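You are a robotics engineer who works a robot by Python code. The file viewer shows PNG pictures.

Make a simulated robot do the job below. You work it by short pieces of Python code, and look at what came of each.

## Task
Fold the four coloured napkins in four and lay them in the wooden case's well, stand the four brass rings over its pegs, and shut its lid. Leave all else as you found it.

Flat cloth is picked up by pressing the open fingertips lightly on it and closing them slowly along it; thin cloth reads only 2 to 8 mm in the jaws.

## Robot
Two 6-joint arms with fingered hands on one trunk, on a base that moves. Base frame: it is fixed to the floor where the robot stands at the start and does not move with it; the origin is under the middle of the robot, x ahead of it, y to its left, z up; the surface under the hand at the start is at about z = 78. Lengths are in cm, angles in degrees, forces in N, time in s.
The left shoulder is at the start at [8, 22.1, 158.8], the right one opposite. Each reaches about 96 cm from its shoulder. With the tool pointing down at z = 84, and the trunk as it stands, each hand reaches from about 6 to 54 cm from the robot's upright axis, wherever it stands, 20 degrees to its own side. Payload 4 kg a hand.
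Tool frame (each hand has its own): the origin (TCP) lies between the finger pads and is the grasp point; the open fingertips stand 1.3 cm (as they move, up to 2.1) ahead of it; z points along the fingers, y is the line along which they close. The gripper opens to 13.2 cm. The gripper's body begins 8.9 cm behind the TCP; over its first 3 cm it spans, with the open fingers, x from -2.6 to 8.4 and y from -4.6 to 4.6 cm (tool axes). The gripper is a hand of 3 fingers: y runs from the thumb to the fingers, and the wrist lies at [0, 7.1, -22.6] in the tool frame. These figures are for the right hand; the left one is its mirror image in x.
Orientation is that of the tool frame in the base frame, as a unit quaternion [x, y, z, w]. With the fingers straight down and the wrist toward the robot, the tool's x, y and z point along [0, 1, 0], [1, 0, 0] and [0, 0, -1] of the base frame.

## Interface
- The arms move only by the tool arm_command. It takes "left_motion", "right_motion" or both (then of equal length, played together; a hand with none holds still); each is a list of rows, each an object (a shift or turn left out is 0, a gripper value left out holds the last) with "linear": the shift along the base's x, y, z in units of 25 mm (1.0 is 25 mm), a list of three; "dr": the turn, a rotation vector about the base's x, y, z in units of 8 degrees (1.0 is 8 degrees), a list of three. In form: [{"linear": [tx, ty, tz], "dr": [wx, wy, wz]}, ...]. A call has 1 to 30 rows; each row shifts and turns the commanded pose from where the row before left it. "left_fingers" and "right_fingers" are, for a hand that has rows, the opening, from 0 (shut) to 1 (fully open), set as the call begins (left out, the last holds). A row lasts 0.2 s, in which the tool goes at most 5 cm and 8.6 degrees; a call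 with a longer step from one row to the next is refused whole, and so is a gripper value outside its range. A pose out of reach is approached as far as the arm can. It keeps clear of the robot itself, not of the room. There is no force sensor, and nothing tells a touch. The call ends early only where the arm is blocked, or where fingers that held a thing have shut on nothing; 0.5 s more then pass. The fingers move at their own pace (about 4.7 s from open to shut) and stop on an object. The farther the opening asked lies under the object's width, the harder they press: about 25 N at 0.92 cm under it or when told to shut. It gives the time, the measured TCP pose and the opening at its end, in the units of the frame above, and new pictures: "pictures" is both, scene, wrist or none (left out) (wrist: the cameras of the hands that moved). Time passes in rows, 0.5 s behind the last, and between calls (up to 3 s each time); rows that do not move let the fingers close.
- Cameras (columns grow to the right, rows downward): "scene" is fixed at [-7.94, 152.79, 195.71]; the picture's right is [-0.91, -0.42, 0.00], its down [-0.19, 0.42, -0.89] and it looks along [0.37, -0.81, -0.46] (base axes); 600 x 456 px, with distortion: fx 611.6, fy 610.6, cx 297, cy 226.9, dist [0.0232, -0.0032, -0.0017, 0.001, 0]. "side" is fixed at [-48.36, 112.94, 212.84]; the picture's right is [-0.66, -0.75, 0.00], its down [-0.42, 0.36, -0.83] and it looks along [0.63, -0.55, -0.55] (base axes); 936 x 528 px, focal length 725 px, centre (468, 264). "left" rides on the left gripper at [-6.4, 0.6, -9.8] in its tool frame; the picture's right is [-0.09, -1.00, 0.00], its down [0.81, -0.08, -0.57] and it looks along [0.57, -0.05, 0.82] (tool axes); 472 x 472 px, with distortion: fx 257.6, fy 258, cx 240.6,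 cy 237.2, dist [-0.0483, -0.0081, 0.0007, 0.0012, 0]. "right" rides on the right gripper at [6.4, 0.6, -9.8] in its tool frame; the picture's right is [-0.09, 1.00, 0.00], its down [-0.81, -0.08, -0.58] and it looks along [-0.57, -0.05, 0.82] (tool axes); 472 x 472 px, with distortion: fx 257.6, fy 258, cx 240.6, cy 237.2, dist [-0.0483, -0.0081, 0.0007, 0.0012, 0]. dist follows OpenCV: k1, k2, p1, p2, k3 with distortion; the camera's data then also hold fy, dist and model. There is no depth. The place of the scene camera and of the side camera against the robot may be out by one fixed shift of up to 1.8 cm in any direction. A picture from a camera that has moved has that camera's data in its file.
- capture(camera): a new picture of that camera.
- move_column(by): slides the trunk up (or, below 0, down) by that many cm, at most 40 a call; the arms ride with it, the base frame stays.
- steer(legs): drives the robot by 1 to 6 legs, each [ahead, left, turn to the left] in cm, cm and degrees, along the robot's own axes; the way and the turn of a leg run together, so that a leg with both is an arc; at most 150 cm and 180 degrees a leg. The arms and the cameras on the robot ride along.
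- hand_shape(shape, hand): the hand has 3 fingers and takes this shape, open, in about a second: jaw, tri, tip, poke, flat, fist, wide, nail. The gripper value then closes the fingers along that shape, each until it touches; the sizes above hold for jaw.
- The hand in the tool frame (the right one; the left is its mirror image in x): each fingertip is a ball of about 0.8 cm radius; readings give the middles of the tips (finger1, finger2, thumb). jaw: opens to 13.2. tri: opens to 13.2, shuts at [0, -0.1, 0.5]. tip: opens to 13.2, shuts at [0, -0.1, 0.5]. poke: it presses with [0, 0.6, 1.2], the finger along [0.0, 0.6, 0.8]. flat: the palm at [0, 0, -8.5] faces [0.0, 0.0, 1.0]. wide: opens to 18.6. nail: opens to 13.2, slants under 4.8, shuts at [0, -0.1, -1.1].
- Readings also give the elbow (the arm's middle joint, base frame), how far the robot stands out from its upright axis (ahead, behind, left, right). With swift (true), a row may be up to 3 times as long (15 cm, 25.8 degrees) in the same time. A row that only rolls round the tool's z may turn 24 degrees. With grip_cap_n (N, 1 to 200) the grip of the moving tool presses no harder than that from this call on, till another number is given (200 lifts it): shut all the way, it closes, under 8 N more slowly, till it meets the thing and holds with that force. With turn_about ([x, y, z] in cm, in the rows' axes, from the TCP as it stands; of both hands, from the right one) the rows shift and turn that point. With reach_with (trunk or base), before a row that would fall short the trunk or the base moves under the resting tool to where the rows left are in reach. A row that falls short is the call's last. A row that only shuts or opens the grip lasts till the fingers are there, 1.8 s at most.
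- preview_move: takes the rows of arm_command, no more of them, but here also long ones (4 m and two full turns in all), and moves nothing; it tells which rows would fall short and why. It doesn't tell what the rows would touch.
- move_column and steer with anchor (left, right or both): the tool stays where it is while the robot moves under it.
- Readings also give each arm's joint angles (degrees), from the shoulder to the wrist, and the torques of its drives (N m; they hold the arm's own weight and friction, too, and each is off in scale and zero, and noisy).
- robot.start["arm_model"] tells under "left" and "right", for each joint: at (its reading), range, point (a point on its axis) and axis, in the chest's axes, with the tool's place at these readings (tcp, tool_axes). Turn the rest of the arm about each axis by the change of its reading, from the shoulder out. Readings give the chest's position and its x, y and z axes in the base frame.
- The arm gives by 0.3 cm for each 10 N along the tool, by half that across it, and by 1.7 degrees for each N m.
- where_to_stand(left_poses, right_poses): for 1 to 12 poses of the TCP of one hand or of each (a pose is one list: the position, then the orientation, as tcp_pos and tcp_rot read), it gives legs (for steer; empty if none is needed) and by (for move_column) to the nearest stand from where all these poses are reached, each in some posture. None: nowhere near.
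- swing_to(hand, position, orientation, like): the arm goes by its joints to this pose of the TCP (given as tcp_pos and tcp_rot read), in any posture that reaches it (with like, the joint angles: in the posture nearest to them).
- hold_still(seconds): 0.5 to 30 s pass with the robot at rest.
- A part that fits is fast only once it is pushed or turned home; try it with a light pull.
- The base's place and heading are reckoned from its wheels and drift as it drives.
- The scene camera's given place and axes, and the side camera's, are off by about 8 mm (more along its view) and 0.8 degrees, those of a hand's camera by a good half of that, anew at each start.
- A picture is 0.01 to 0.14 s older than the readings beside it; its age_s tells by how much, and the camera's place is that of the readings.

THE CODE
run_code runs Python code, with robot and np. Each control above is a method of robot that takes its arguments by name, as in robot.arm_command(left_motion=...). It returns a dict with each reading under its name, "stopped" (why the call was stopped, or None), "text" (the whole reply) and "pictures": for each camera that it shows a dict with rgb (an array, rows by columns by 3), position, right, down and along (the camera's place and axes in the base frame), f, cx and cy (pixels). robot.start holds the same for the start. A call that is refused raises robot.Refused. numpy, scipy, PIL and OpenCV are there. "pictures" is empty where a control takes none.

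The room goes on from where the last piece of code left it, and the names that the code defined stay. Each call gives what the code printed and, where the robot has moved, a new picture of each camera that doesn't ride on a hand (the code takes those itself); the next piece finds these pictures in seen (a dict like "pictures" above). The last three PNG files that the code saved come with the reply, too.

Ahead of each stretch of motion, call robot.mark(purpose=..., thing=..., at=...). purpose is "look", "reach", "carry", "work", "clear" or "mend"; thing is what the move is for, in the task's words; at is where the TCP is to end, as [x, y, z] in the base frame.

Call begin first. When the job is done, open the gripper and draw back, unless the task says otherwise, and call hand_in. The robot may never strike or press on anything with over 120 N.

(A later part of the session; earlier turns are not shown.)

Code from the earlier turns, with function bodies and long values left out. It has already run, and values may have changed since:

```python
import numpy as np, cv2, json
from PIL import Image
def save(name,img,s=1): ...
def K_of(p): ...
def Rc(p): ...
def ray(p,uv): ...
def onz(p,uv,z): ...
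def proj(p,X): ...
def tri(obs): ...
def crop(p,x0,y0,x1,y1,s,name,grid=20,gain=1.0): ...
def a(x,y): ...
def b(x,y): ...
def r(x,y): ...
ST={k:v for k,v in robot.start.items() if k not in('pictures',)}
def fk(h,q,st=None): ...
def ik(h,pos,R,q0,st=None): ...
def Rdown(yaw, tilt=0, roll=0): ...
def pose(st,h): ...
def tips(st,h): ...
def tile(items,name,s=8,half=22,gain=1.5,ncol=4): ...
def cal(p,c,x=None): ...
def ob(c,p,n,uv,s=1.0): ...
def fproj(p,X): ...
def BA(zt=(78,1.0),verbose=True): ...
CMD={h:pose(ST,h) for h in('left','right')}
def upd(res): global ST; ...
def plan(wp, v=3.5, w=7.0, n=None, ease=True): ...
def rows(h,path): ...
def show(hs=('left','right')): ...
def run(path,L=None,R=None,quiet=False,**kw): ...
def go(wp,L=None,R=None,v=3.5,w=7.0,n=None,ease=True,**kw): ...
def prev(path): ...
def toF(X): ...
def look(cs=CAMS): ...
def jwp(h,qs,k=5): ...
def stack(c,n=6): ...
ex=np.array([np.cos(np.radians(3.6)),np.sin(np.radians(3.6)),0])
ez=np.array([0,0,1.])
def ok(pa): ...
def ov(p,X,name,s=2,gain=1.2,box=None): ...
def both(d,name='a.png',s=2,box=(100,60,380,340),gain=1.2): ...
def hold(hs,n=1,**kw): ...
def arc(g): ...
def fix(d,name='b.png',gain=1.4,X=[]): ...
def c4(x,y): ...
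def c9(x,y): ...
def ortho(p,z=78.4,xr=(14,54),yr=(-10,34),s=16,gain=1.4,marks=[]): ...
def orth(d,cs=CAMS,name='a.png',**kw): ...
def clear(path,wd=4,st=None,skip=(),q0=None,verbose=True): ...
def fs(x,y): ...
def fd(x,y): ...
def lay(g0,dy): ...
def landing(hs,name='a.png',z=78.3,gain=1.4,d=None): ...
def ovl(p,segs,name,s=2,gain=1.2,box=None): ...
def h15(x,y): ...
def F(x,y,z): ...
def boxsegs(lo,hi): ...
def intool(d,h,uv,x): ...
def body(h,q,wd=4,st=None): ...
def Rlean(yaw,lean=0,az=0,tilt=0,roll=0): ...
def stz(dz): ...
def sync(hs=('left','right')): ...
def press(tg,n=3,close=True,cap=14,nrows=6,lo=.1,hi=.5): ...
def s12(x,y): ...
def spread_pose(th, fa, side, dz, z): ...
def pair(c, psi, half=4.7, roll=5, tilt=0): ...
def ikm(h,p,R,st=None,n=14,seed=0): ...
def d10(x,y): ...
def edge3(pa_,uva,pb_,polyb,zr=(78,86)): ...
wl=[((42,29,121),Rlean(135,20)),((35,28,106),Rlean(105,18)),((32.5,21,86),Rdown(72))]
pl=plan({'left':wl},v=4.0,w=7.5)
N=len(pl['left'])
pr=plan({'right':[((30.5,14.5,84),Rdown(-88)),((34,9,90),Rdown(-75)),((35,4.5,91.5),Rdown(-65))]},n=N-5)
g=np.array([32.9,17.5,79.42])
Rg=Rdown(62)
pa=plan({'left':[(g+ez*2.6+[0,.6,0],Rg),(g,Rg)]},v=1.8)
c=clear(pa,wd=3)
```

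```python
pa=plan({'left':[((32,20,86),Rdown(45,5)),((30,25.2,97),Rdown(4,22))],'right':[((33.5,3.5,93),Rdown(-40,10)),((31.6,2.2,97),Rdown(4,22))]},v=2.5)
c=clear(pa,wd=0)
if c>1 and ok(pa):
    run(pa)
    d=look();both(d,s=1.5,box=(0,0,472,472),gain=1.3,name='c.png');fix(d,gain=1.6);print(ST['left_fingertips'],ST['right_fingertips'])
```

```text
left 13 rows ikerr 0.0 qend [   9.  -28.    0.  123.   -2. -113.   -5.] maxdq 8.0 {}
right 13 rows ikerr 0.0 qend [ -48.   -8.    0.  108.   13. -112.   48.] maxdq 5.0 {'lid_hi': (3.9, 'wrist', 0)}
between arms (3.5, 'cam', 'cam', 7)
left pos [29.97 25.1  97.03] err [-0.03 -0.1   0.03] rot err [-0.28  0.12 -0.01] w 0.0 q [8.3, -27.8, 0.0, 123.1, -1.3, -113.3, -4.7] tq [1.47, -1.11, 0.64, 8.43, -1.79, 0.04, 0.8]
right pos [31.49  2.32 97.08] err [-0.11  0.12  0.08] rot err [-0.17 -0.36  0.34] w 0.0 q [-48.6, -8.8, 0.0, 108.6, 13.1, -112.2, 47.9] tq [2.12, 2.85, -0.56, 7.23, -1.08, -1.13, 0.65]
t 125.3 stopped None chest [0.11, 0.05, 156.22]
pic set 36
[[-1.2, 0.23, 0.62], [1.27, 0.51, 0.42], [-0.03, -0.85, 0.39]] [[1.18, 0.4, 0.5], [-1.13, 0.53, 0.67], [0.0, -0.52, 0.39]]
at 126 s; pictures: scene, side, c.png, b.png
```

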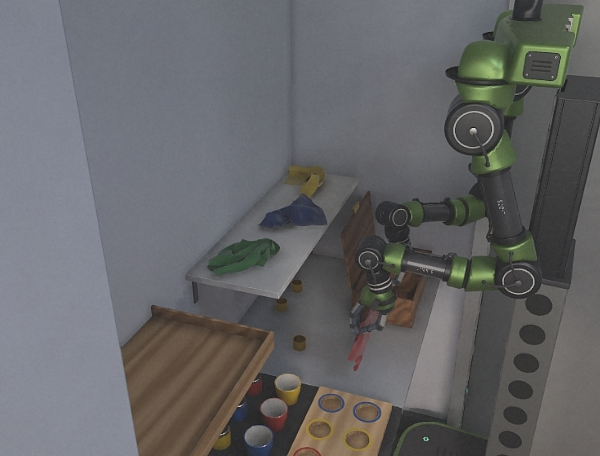

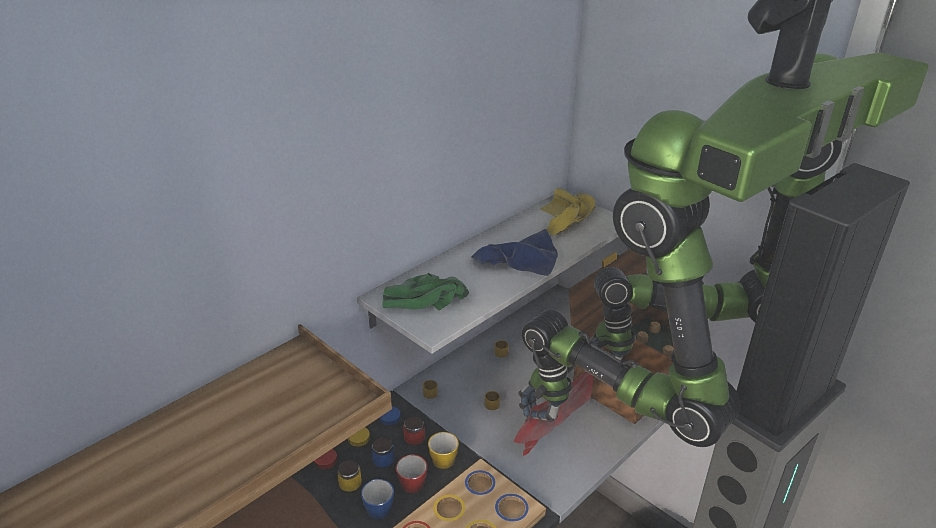

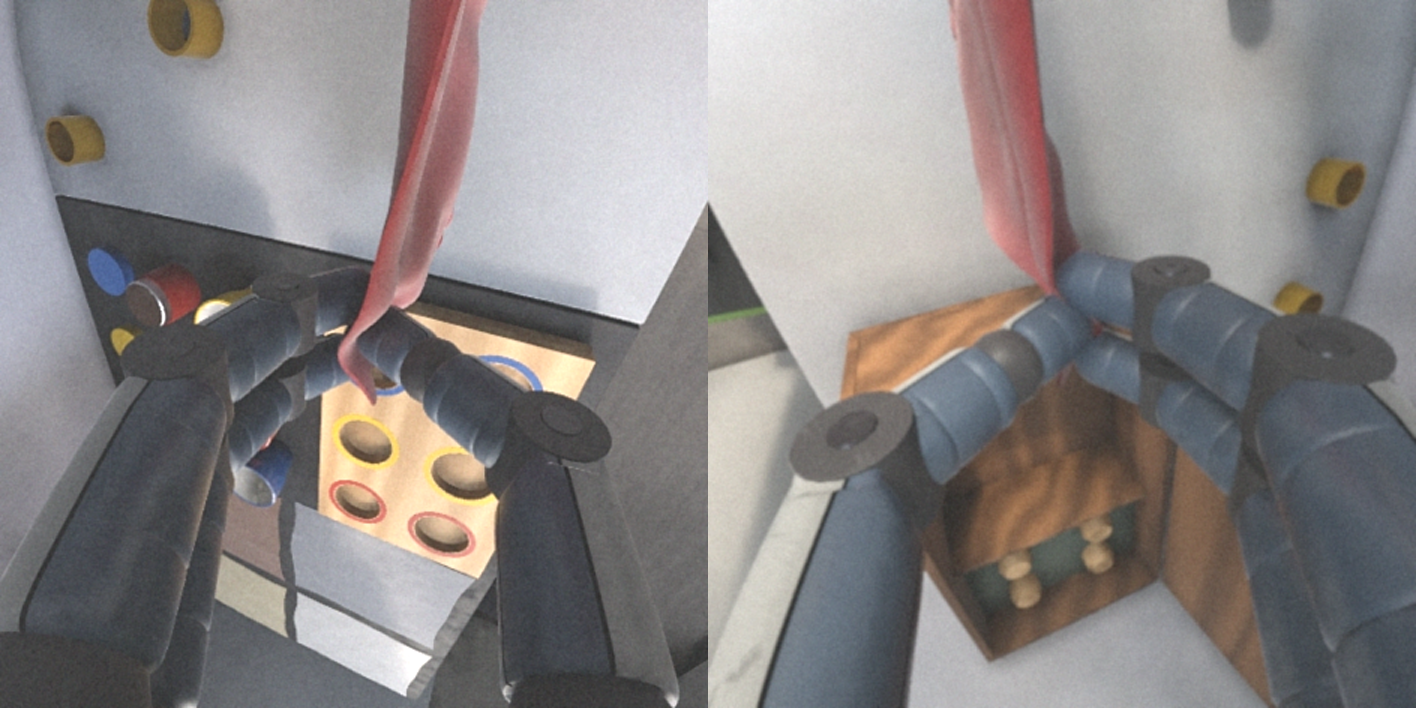

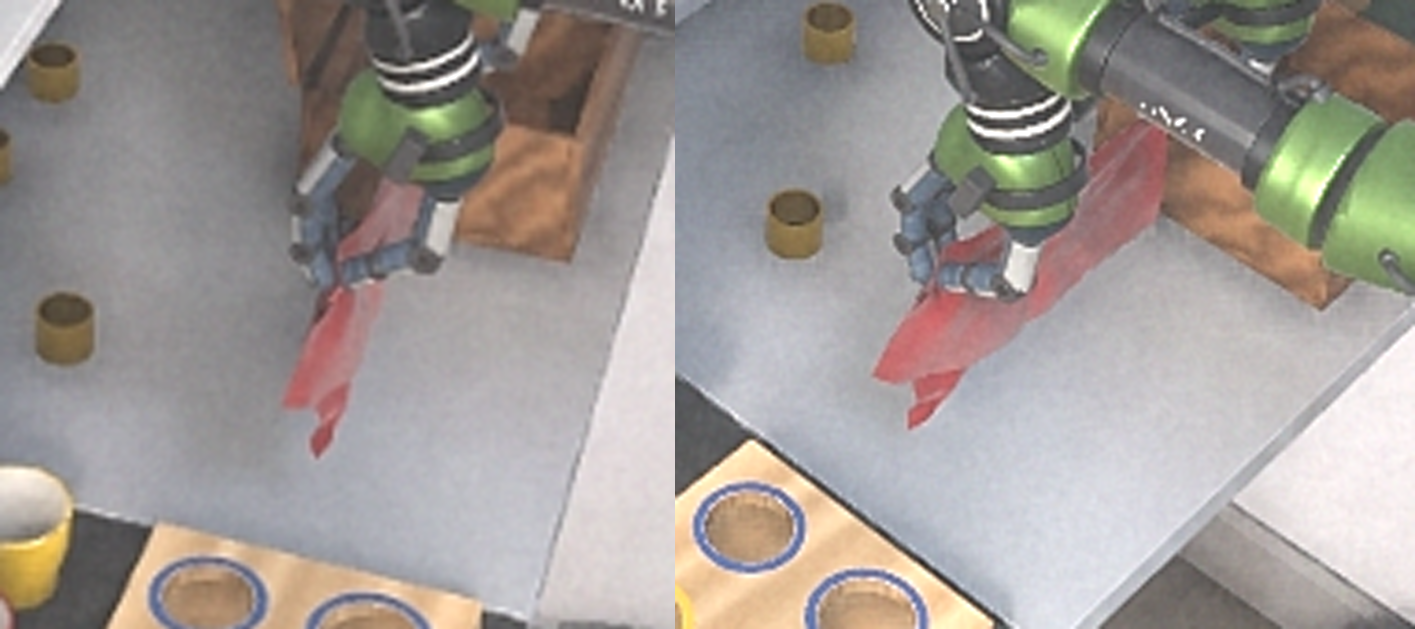

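```python
Sx=cal(stack('scene'),'scene');Dx=cal(stack('side'),'side')
print(tri([(Sx,fs(282,408)),(Dx,fd(873,376))]),tri([(Sx,fs(317,459)),(Dx,fd(909,430))]))
crop(Sx,335,300,395,380,13,'a.png',gain=1.7,grid=10);crop(Dx,505,365,605,460,11,'b.png',gain=1.7,grid=10)
pl_=stack('left');pr_=stack('right')
Image.fromarray(np.hstack([ov(pl_,[],None,3.5,1.8,(170,0,350,280)),ov(pr_,[],None,3.5,1.1,(130,0,310,280))])).save('c.png')
```

```text
(array([31.92, 28.56, 88.23]), [0.03, 0.03]) (array([30.1 , 26.91, 83.69]), [0.06, 0.06])
at 126 s; pictures: a.png, b.png, c.png
```

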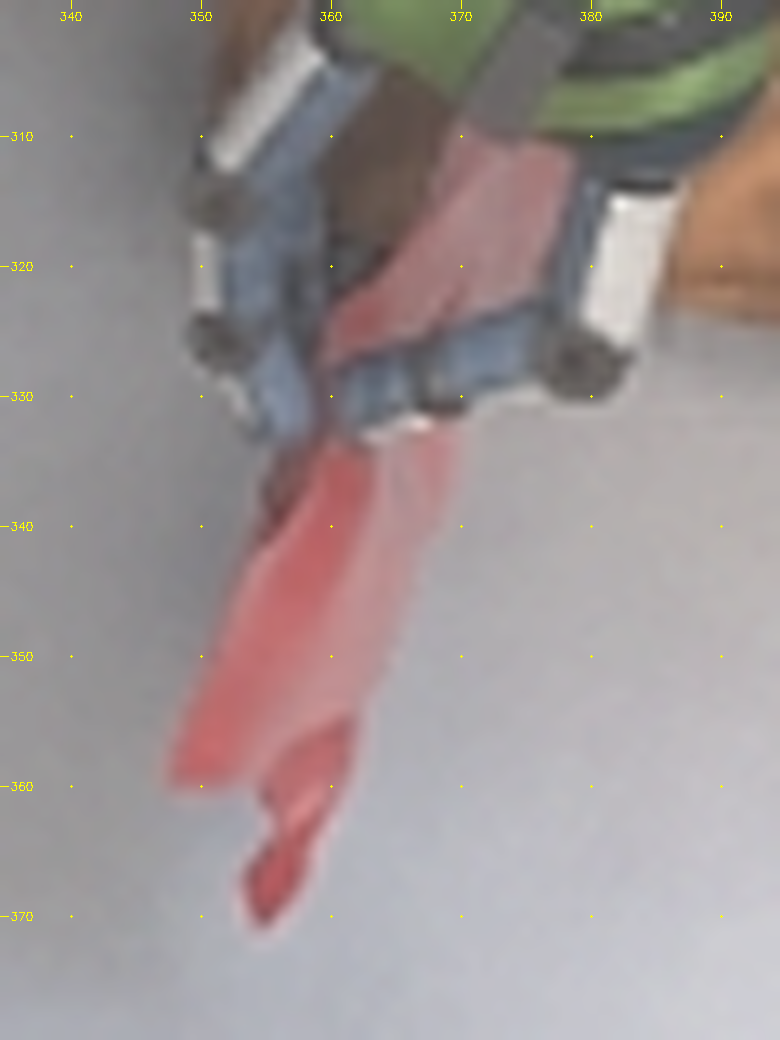

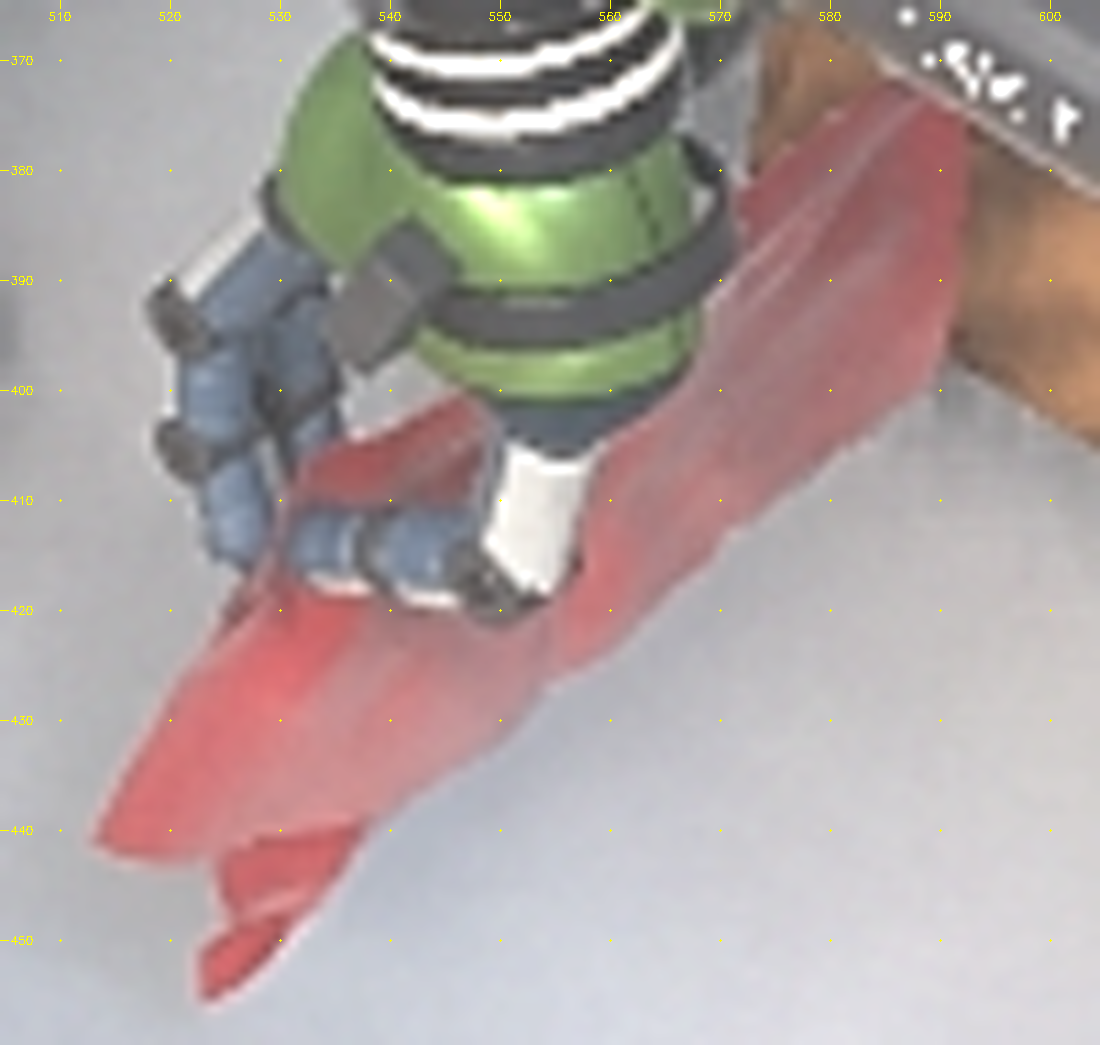

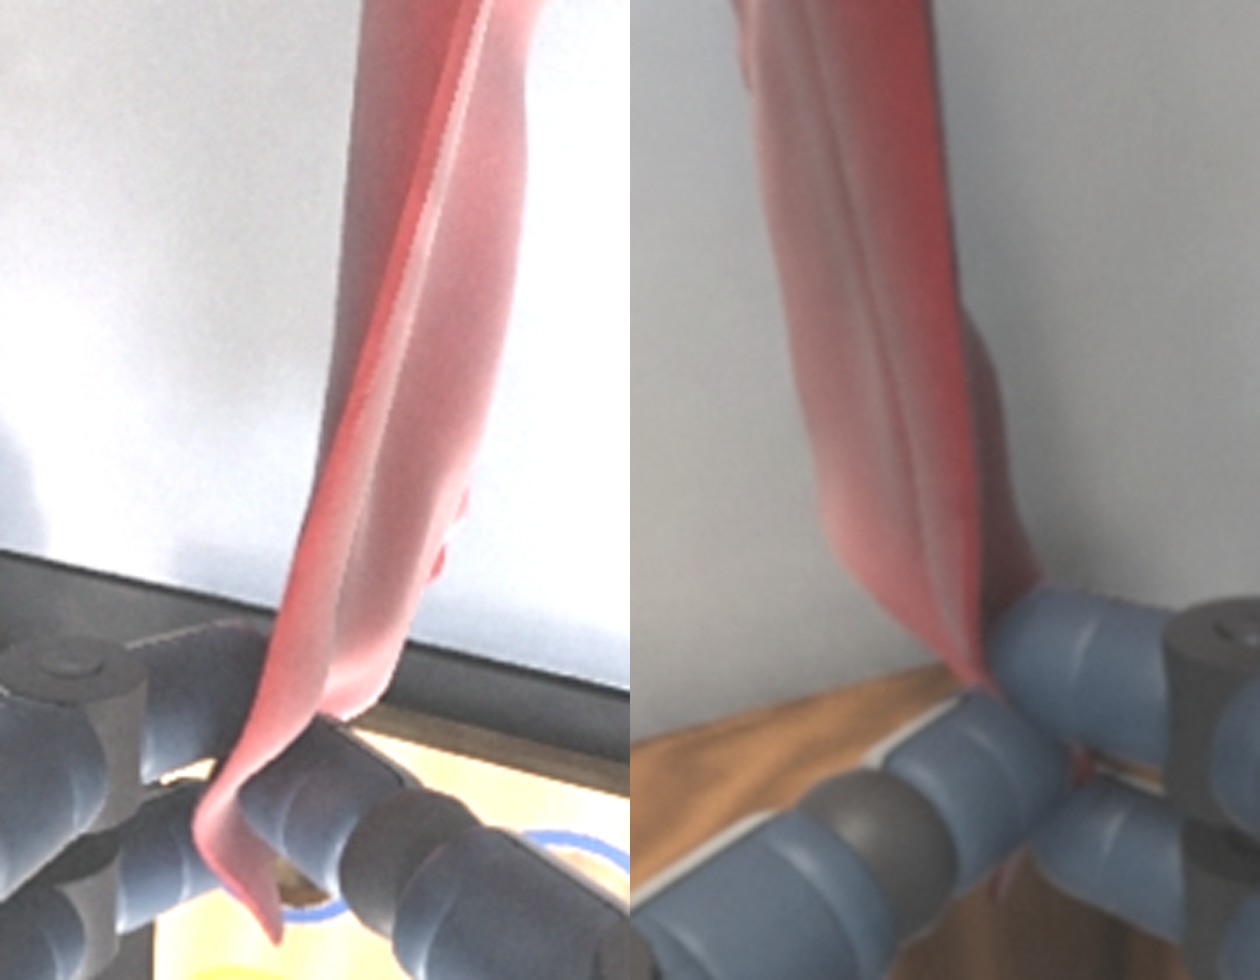

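```python
robot.mark(purpose='work',thing='red napkin, lay the half fold down',at=[26.5,2.5,80.6])
def lay(g0,dy,z0=94.0,dx=13.5):
    o=np.array([g0,dy,0.])
    return [(o+ez*z0,Rdown(4,22)),(o-ex*2.4+ez*(z0-3.8),Rdown(4,21)),(o-ex*(dx*.56)+ez*(80.5+(z0-80.5)*.37),Rdown(4,20)),(o-ex*dx+ez*80.5,Rdown(4,18))]
pa=plan({'left':lay(38.4,25.6,94.5),'right':lay(40.0,3.2,94.5)},v=2.0)
c=clear(pa,wd=0);print(c)
if ok(pa) and c>1:
    res=run(pa)
    if not res['stopped']:
        robot.mark(purpose='clear',thing='red napkin',at=[30,2.5,87])
        pa=plan({h:[(CMD[h][0]+ez*.2-ex*.6,Rdown(4,17)),(CMD[h][0]+ez*.6-ex*3.0,Rdown(4,12)),(CMD[h][0]+ez*4.0-ex*2.5,Rdown(4,10))] for h in('left','right')},v=1.1)
        for h in pa: pa[h]=[CMD[h]]*3+pa[h]
        if ok(pa): run(pa,L=3.5,R=3.5)
    d=look();both(d,s=1.5,box=(0,0,472,472),gain=1.4,name='c.png');orth(d,xr=(14,44))
```

```text
left 17 rows ikerr 0.06 qend [  9. -26.   0.  93.  -2. -89.  -5.] maxdq 4.0 {}
right 17 rows ikerr 0.0 qend [-53.  -7.   0.  78.  16. -87.  46.] maxdq 4.0 {}
between arms (5.7, 'cam', 'cam', 16)
4.1235235052140045
left pos [24.92 24.69 80.54] err [-0.01 -0.06  0.04] rot err [-0.09 -0.01  0.17] w 0.0 q [8.9, -26.3, 0.0, 93.6, -1.7, -89.2, -4.5] tq [1.27, -1.07, 0.82, 7.1, -0.73, -0.19, 0.31]
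right pos [26.44  2.3  80.58] err [-0.09 -0.05  0.08] rot err [-0.25 -0.16  0.22] w 0.0 q [-53.6, -7.2, 0.0, 79.0, 16.2, -86.7, 46.3] tq [0.8, 3.54, -0.33, 6.54, -0.01, -0.35, 0.27]
t 129.7 stopped None chest [0.09, 0.05, 156.22]
left pos [22.43 24.61 84.55] err [-0.    0.01  0.05] rot err [-0.04 -0.23  0.23] w 3.56 q [9.0, -27.9, 0.0, 101.5, -2.4, -103.4, -4.8] tq [0.78, -1.84, 0.5, 7.3, -0.16, -0.32, 0.21]
right pos [23.99  2.2  84.5 ] err [-0.04  0.    0.  ] rot err [-0.02 -0.4   0.15] w 3.6 q [-52.4, -8.6, 0.0, 87.0, 21.9, -98.5, 47.7] tq [1.39, 3.45, -0.59, 7.3, 0.51, -0.16, -0.06]
t 134.0 stopped None chest [0.08, 0.06, 156.22]
pic set 37
at 134 s; pictures: scene, side, c.png, a.png
```

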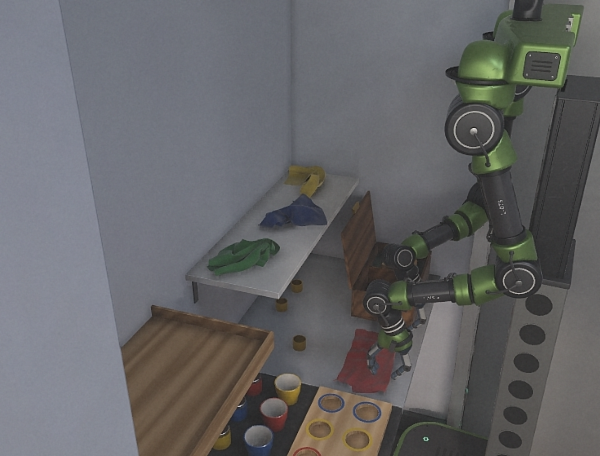

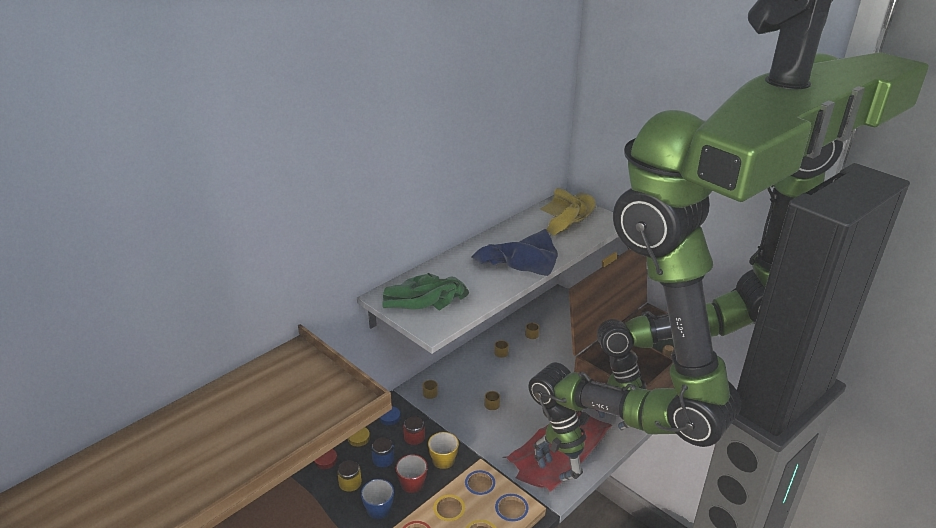

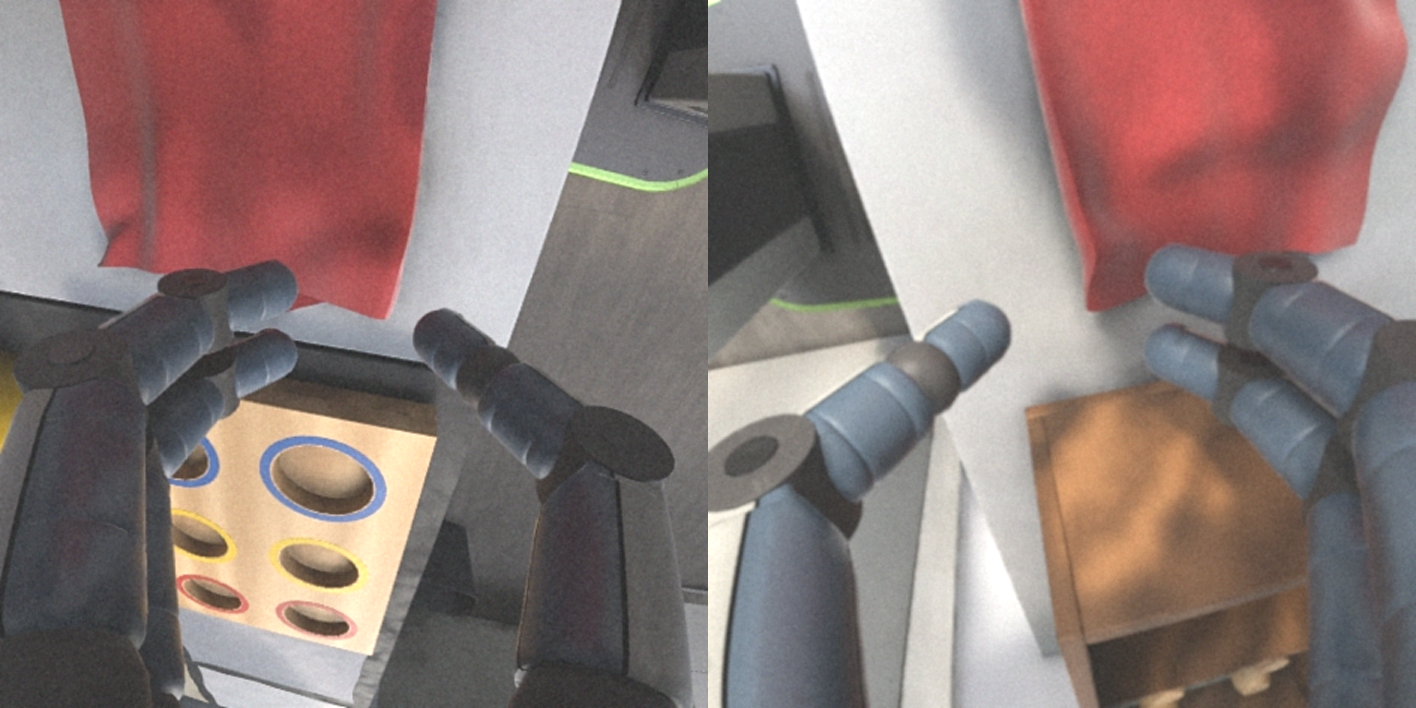

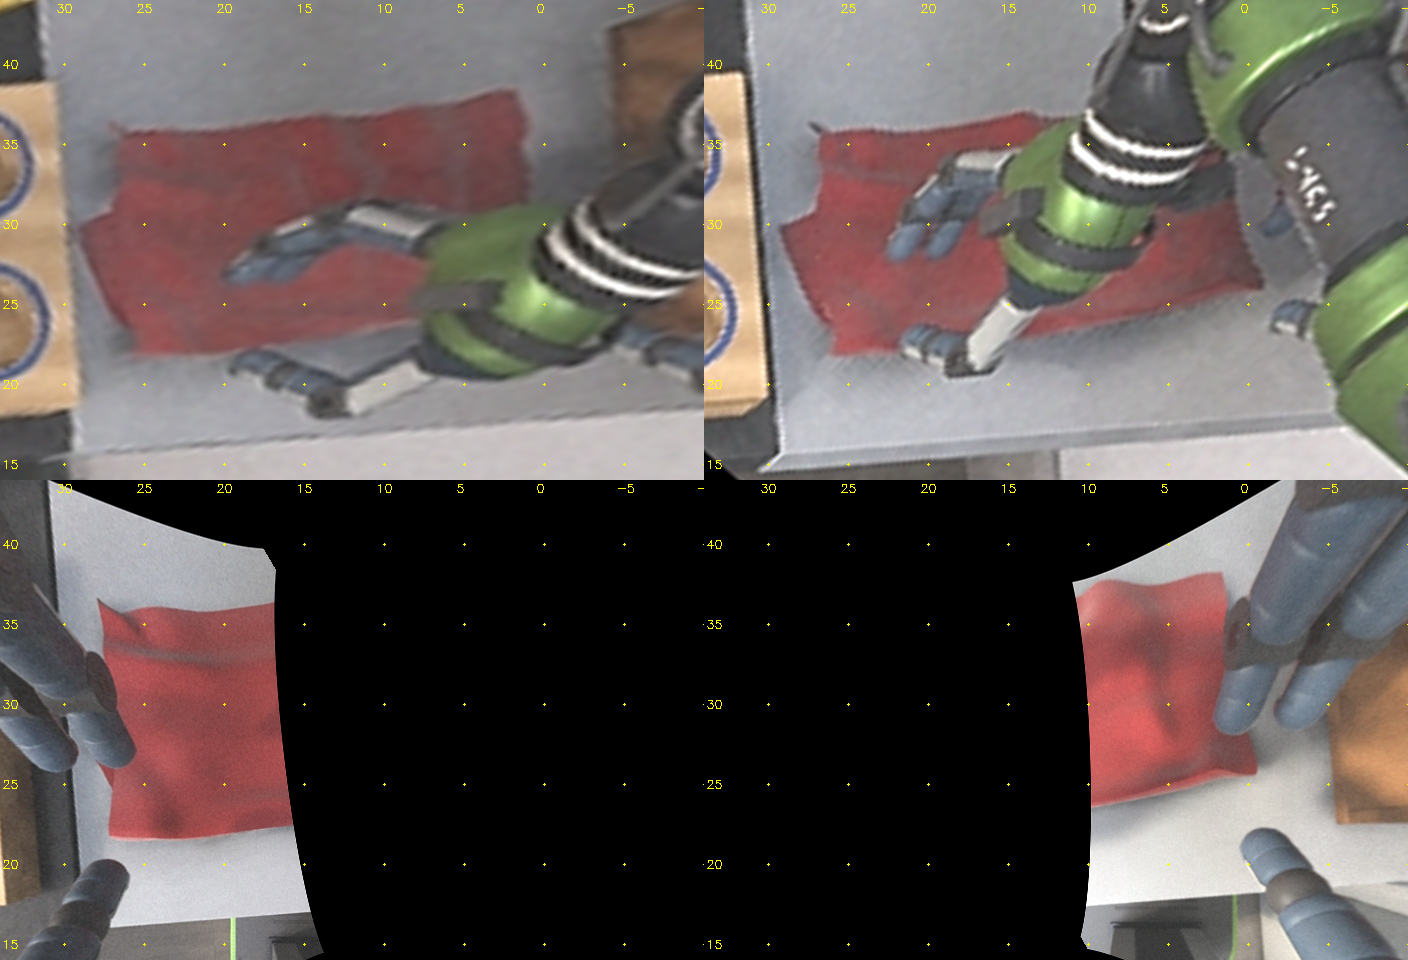

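```python
def onx(p,uv,x):
    o,v=ray(p,uv);return o+v*(x-o[0])/v[0]
for uv in[(590,398),(580,406),(565,418),(552,429),(538,439)]:
    print(uv,[onx(Dx,uv,x) for x in(30,31.5)])
S2=cal(stack('scene'),'scene');D2=cal(stack('side'),'side')
Image.fromarray(np.hstack([ov(S2,[],None,9,1.7,(330,320,410,400)),ov(D2,[],None,9,1.7,(495,420,575,500))])).save('b.png')
crop(stack('right'),230,0,472,230,5,'a.png',gain=1.2,grid=0)
```

```text
(590, 398) [array([30.  ,  4.19, 87.92]), array([31.5 ,  2.1 , 85.52])]
(580, 406) [array([30.  ,  7.79, 87.52]), array([31.5 ,  5.77, 85.11])]
(565, 418) [array([30.  , 13.07, 86.92]), array([31.5 , 11.15, 84.5 ])]
(552, 429) [array([30.  , 17.5 , 86.21]), array([31.5 , 15.66, 83.77])]
(538, 439) [array([30.  , 22.21, 86.11]), array([31.5 , 20.46, 83.67])]
at 134 s; pictures: b.png, a.png
```

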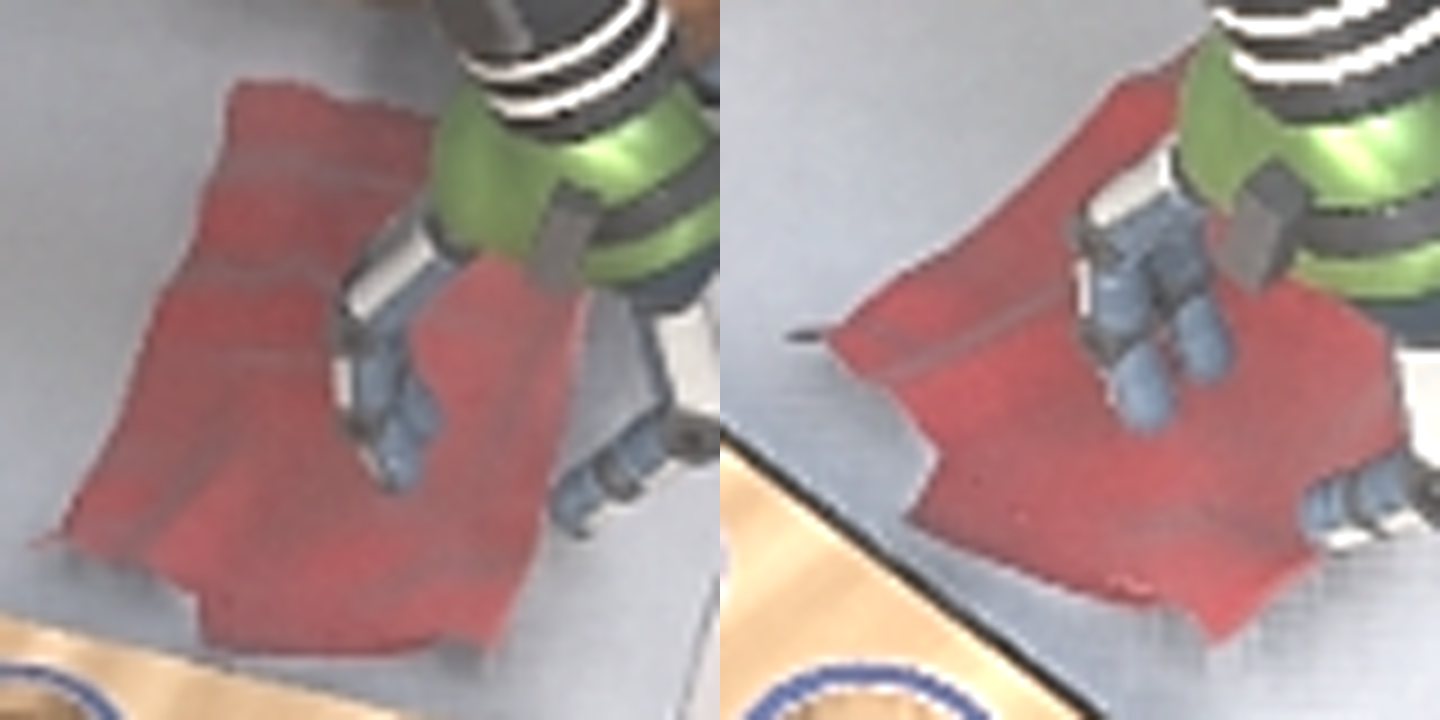

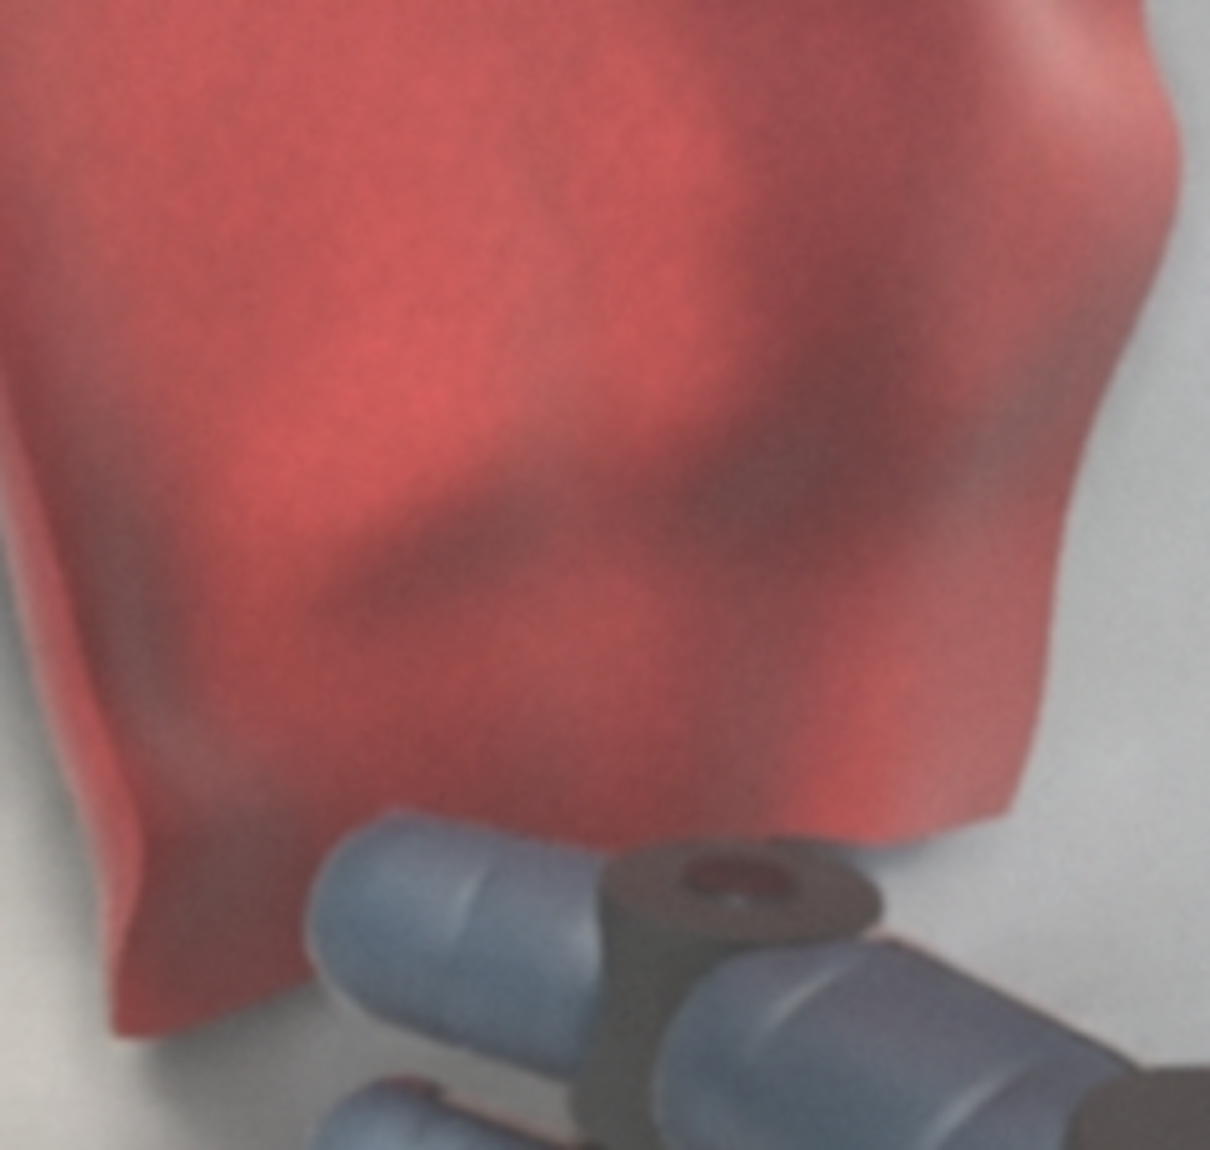

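```python
robot.mark(purpose='mend',thing='red napkin, top left corner',at=[34.2,24,79.2])
g=np.array([34.1,23.9,79.15]);Rg=Rdown(-92)
pa=plan({'left':[((30,24.5,85),Rdown(-45,4)),(g+ez*2.8,Rg)]},v=3,w=8)
c=clear(pa,wd=3)
if c>1 and ok(pa):
    run(pa,L=3.1);d=landing(['left'])
```

```text
left 15 rows ikerr 0.0 qend [-11. -13.   0.  85. -40. -82. -71.] maxdq 6.0 {'cups': (3.6, 'tb', 11)}
between arms (5.7, 'cam', 'cam', 0)
left pos [34.13 23.91 81.97] err [0.03 0.01 0.02] rot err [-0.11  0.35  0.17] w 3.02 q [-11.4, -13.2, 0.0, 85.0, -39.6, -82.3, -71.2] tq [1.25, 3.54, 0.8, 7.52, -0.58, -0.02, 0.18]
t 137.6 stopped None chest [0.14, 0.05, 156.22]
pic set 38
at 138 s; pictures: scene, side, a.png
```

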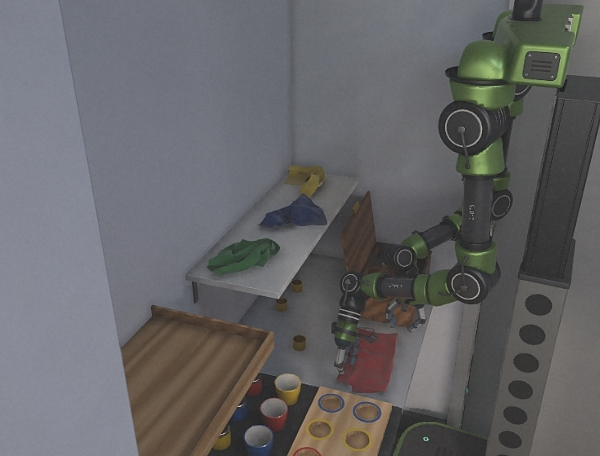

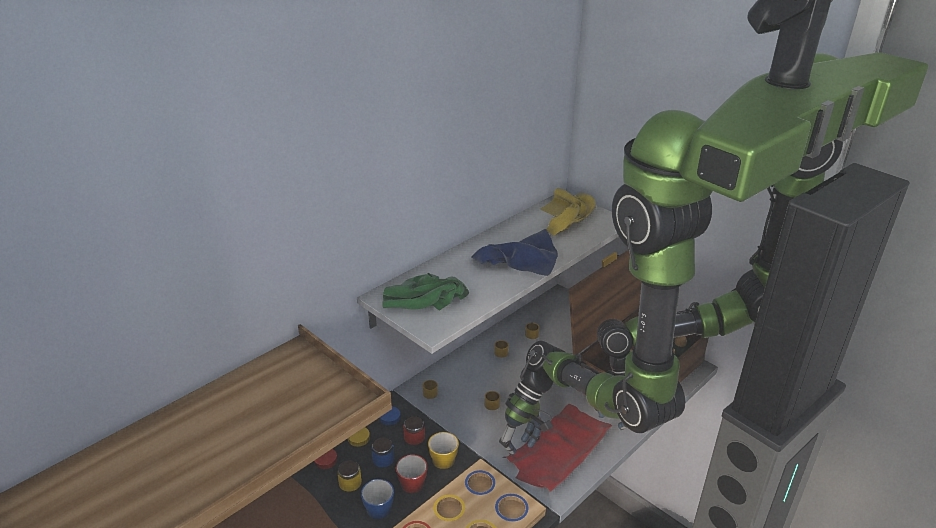

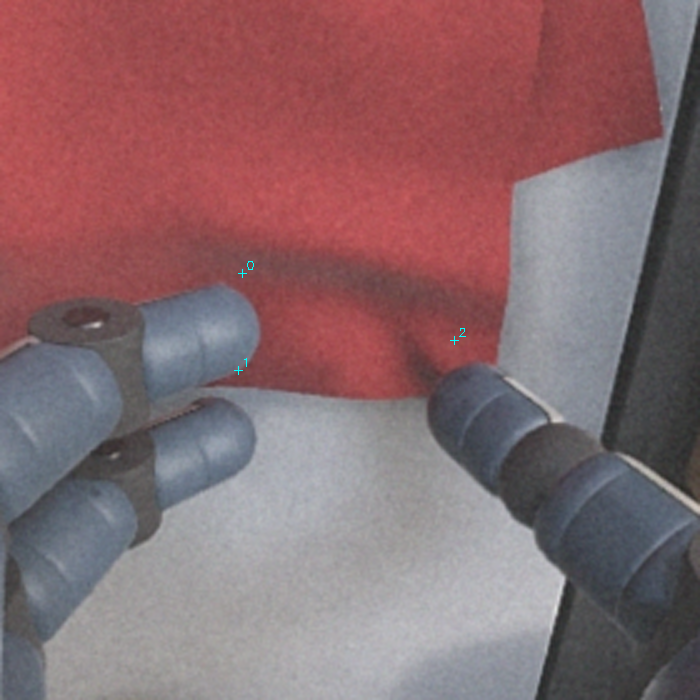

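```python
g=np.array([34.2,24.3,79.17])
if press({'left':(g,Rg)},n=4,nrows=4):
    d0=look(['left'])
    pa=plan({'left':[(g+[-.5,-.3,5],Rg),(g+[-2,-1,13],Rlean(-92,6))]},v=3)
    if ok(pa): run(pa)
    d=look();Image.fromarray(np.hstack([ov(d0['left'],[],None,1.5,1.4),ov(d['left'],[],None,1.5,1.4)])).save('a.png');fix(d,gain=1.6)
```

```text
left pos [34.21 24.23 79.51] err [ 0.01 -0.07  0.34] rot err [-0.11  0.23  0.28] w 3.1 q [-10.6, -11.3, 0.0, 78.7, -40.3, -78.3, -68.8] tq [0.63, 2.3, 0.56, 4.36, -0.18, 0.3, 0.3]
t 138.8 stopped None chest [0.03, -0.01, 156.24]
give {'left': 0.3400000000000034}
left pos [34.29 24.28 79.47] err [ 0.09 -0.02  0.3 ] rot err [-0.11  0.12  0.28] w 0.0 q [-10.5, -11.3, 0.0, 78.7, -40.3, -78.2, -68.8] tq [0.93, 1.64, 0.42, 5.08, -0.27, 0.02, 0.21]
t 141.5 stopped None chest [0.09, -0.0, 156.22]
left [[-1.22, 0.37, 0.44], [1.17, 0.5, 0.4], [-0.03, -0.69, 0.23]]
pic set 39
left pos [32.21 23.26 92.21] err [ 0.01 -0.04  0.04] rot err [-0.    0.27  0.28] w 0.0 q [-15.3, -23.5, 0.0, 110.4, -40.2, -92.0, -74.0] tq [0.2, 0.0, 0.46, 8.52, -0.8, -0.07, 0.26]
t 143.2 stopped None chest [0.09, 0.06, 156.22]
pic set 40
at 144 s; pictures: scene, side, a.png, b.png
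```

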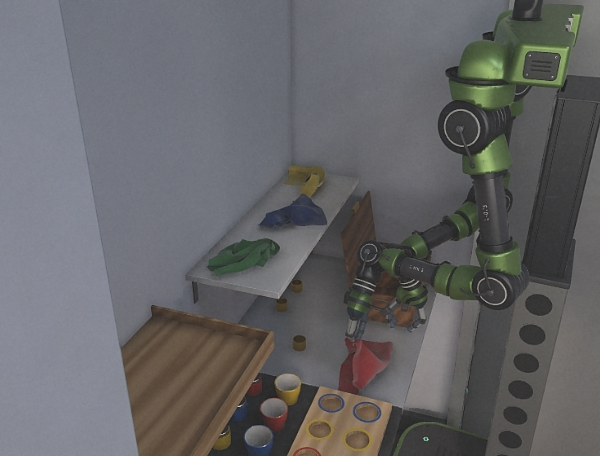

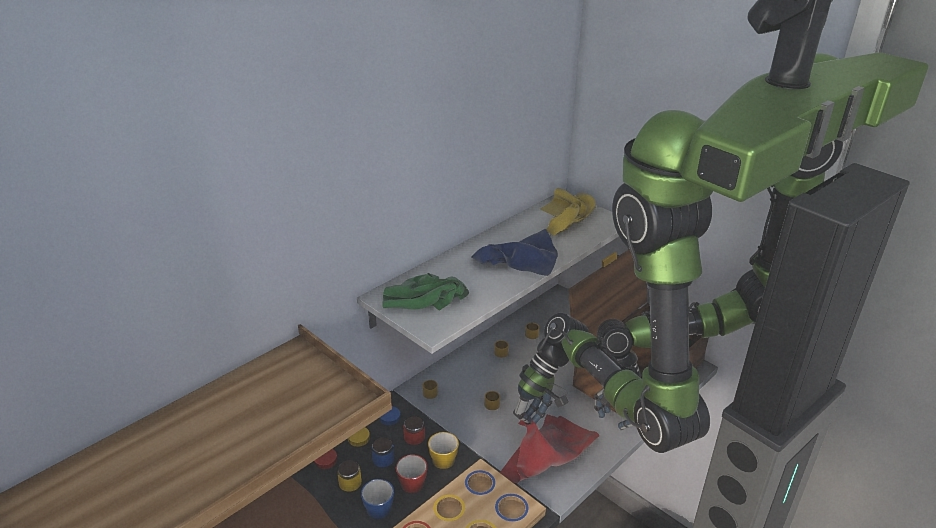

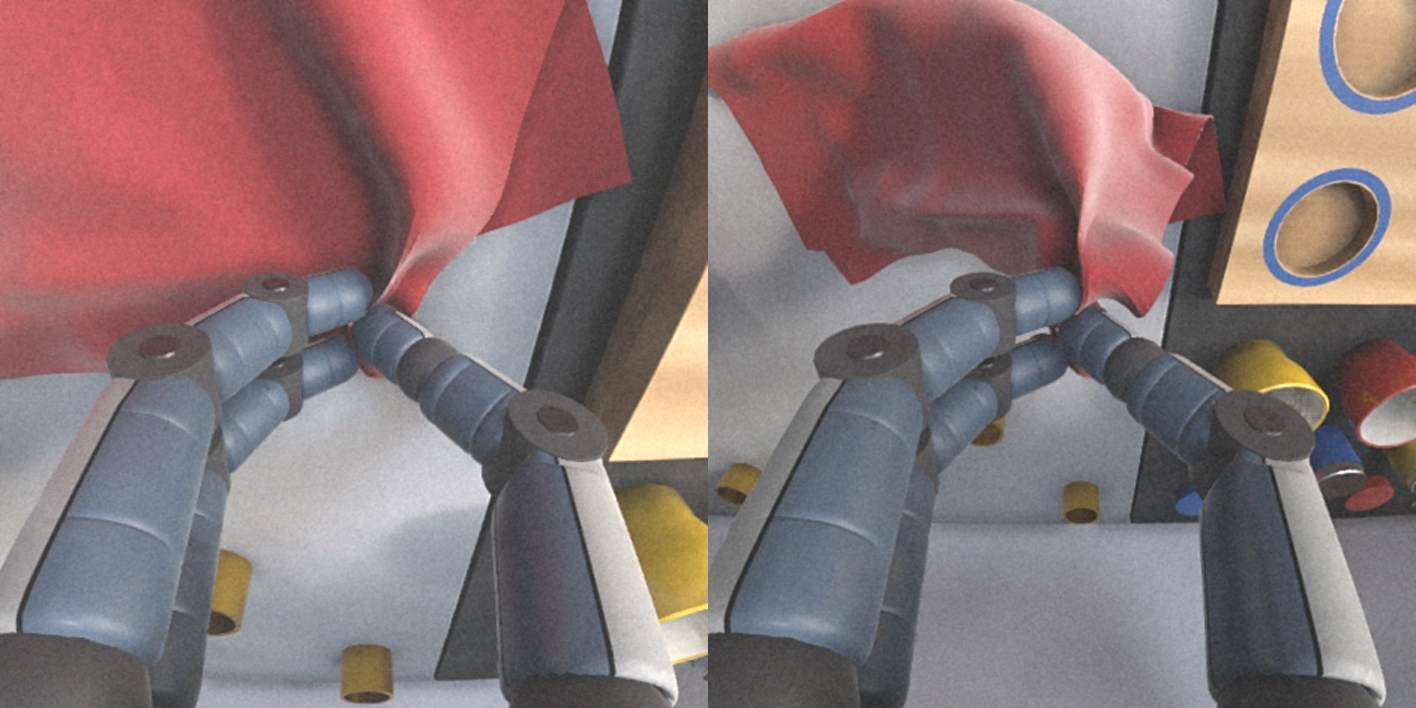

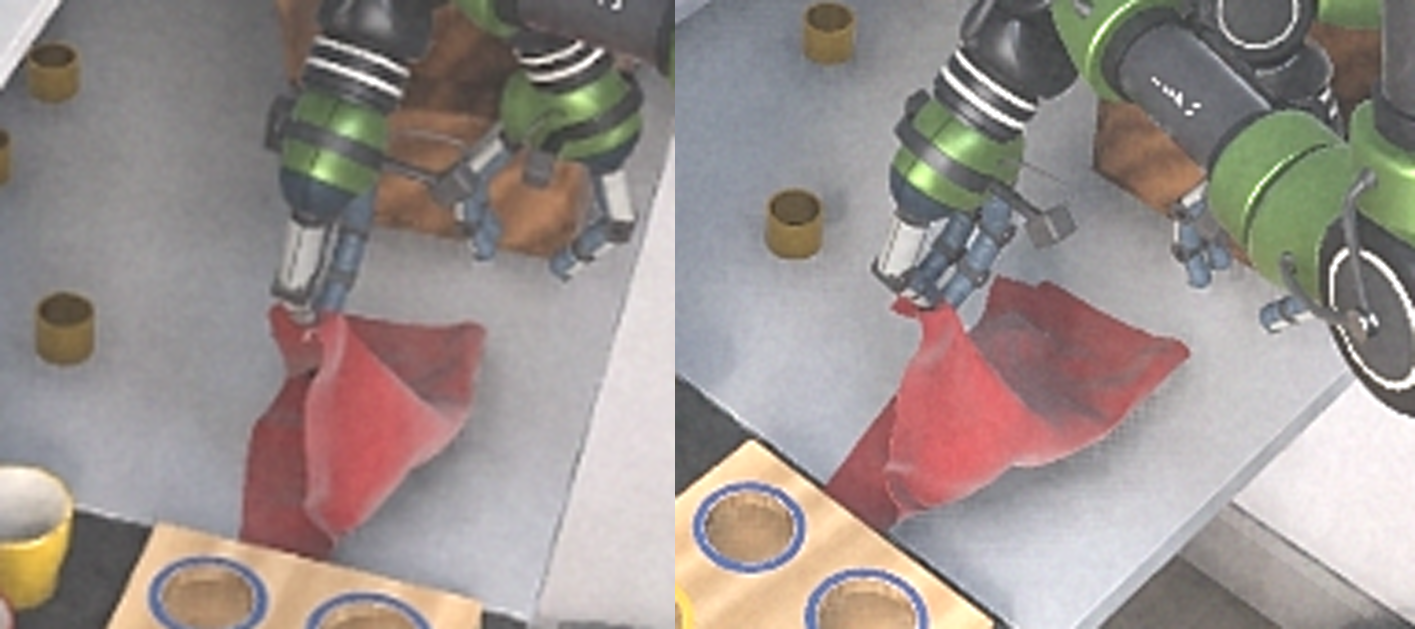

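```python
pa=plan({'left':[((34,21,103),Rlean(-85,25)),((38,18,118.5),Rlean(-70,50))]},v=3.2)
c=clear(pa,wd=0)
def hangview(name='b.png',c=(34,16,98),hs=(55,70),hd=(60,70),gain=1.7,n=4,X=[]):
    global Sx,Dx,BOXS,BOXD,SCL
    Sx=cal(stack('scene',n),'scene');Dx=cal(stack('side',n),'side')
    u=proj(Sx,c)[0].round().astype(int);v=proj(Dx,c)[0].round().astype(int);SCL=6
    BOXS=(u[0]-hs[0],u[1]-hs[1],u[0]+hs[0],u[1]+hs[1]);BOXD=(v[0]-hd[0],v[1]-hd[1],v[0]+hd[0],v[1]+hd[1])
    Image.fromarray(np.hstack([ov(Sx,X,None,SCL,gain,BOXS),ov(Dx,X,None,SCL,gain,BOXD)])).save(name)
def hs_(x,y): return (Sx,(BOXS[0]+x/SCL-.5,BOXS[1]+y/SCL-.5))
def hd_(x,y): return (Dx,(BOXD[0]+x/SCL-(BOXS[2]-BOXS[0])-.5,BOXD[1]+y/SCL-.5))
if c>1 and ok(pa):
    run(pa)
    d=look();both(d,s=1.5,box=(0,0,472,472),gain=1.3,name='c.png');hangview(c=(38,18,98))
```

```text
left 11 rows ikerr 0.0 qend [ -36.  -27.    0.  147.  -53. -109.  -40.] maxdq 5.0 {}
between arms (5.4, 'wrist', 'wrist', 0)
left pos [ 38.14  17.95 118.41] err [ 0.14 -0.05 -0.09] rot err [-0.1  -0.01  0.04] w 0.0 q [-37.0, -26.9, 0.0, 146.8, -52.7, -109.7, -39.3] tq [0.33, -1.27, 0.76, 7.45, -0.8, 0.55, 0.36]
t 146.7 stopped None chest [0.11, 0.07, 156.22]
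pic set 41
at 149 s; pictures: scene, side, c.png, b.png
```

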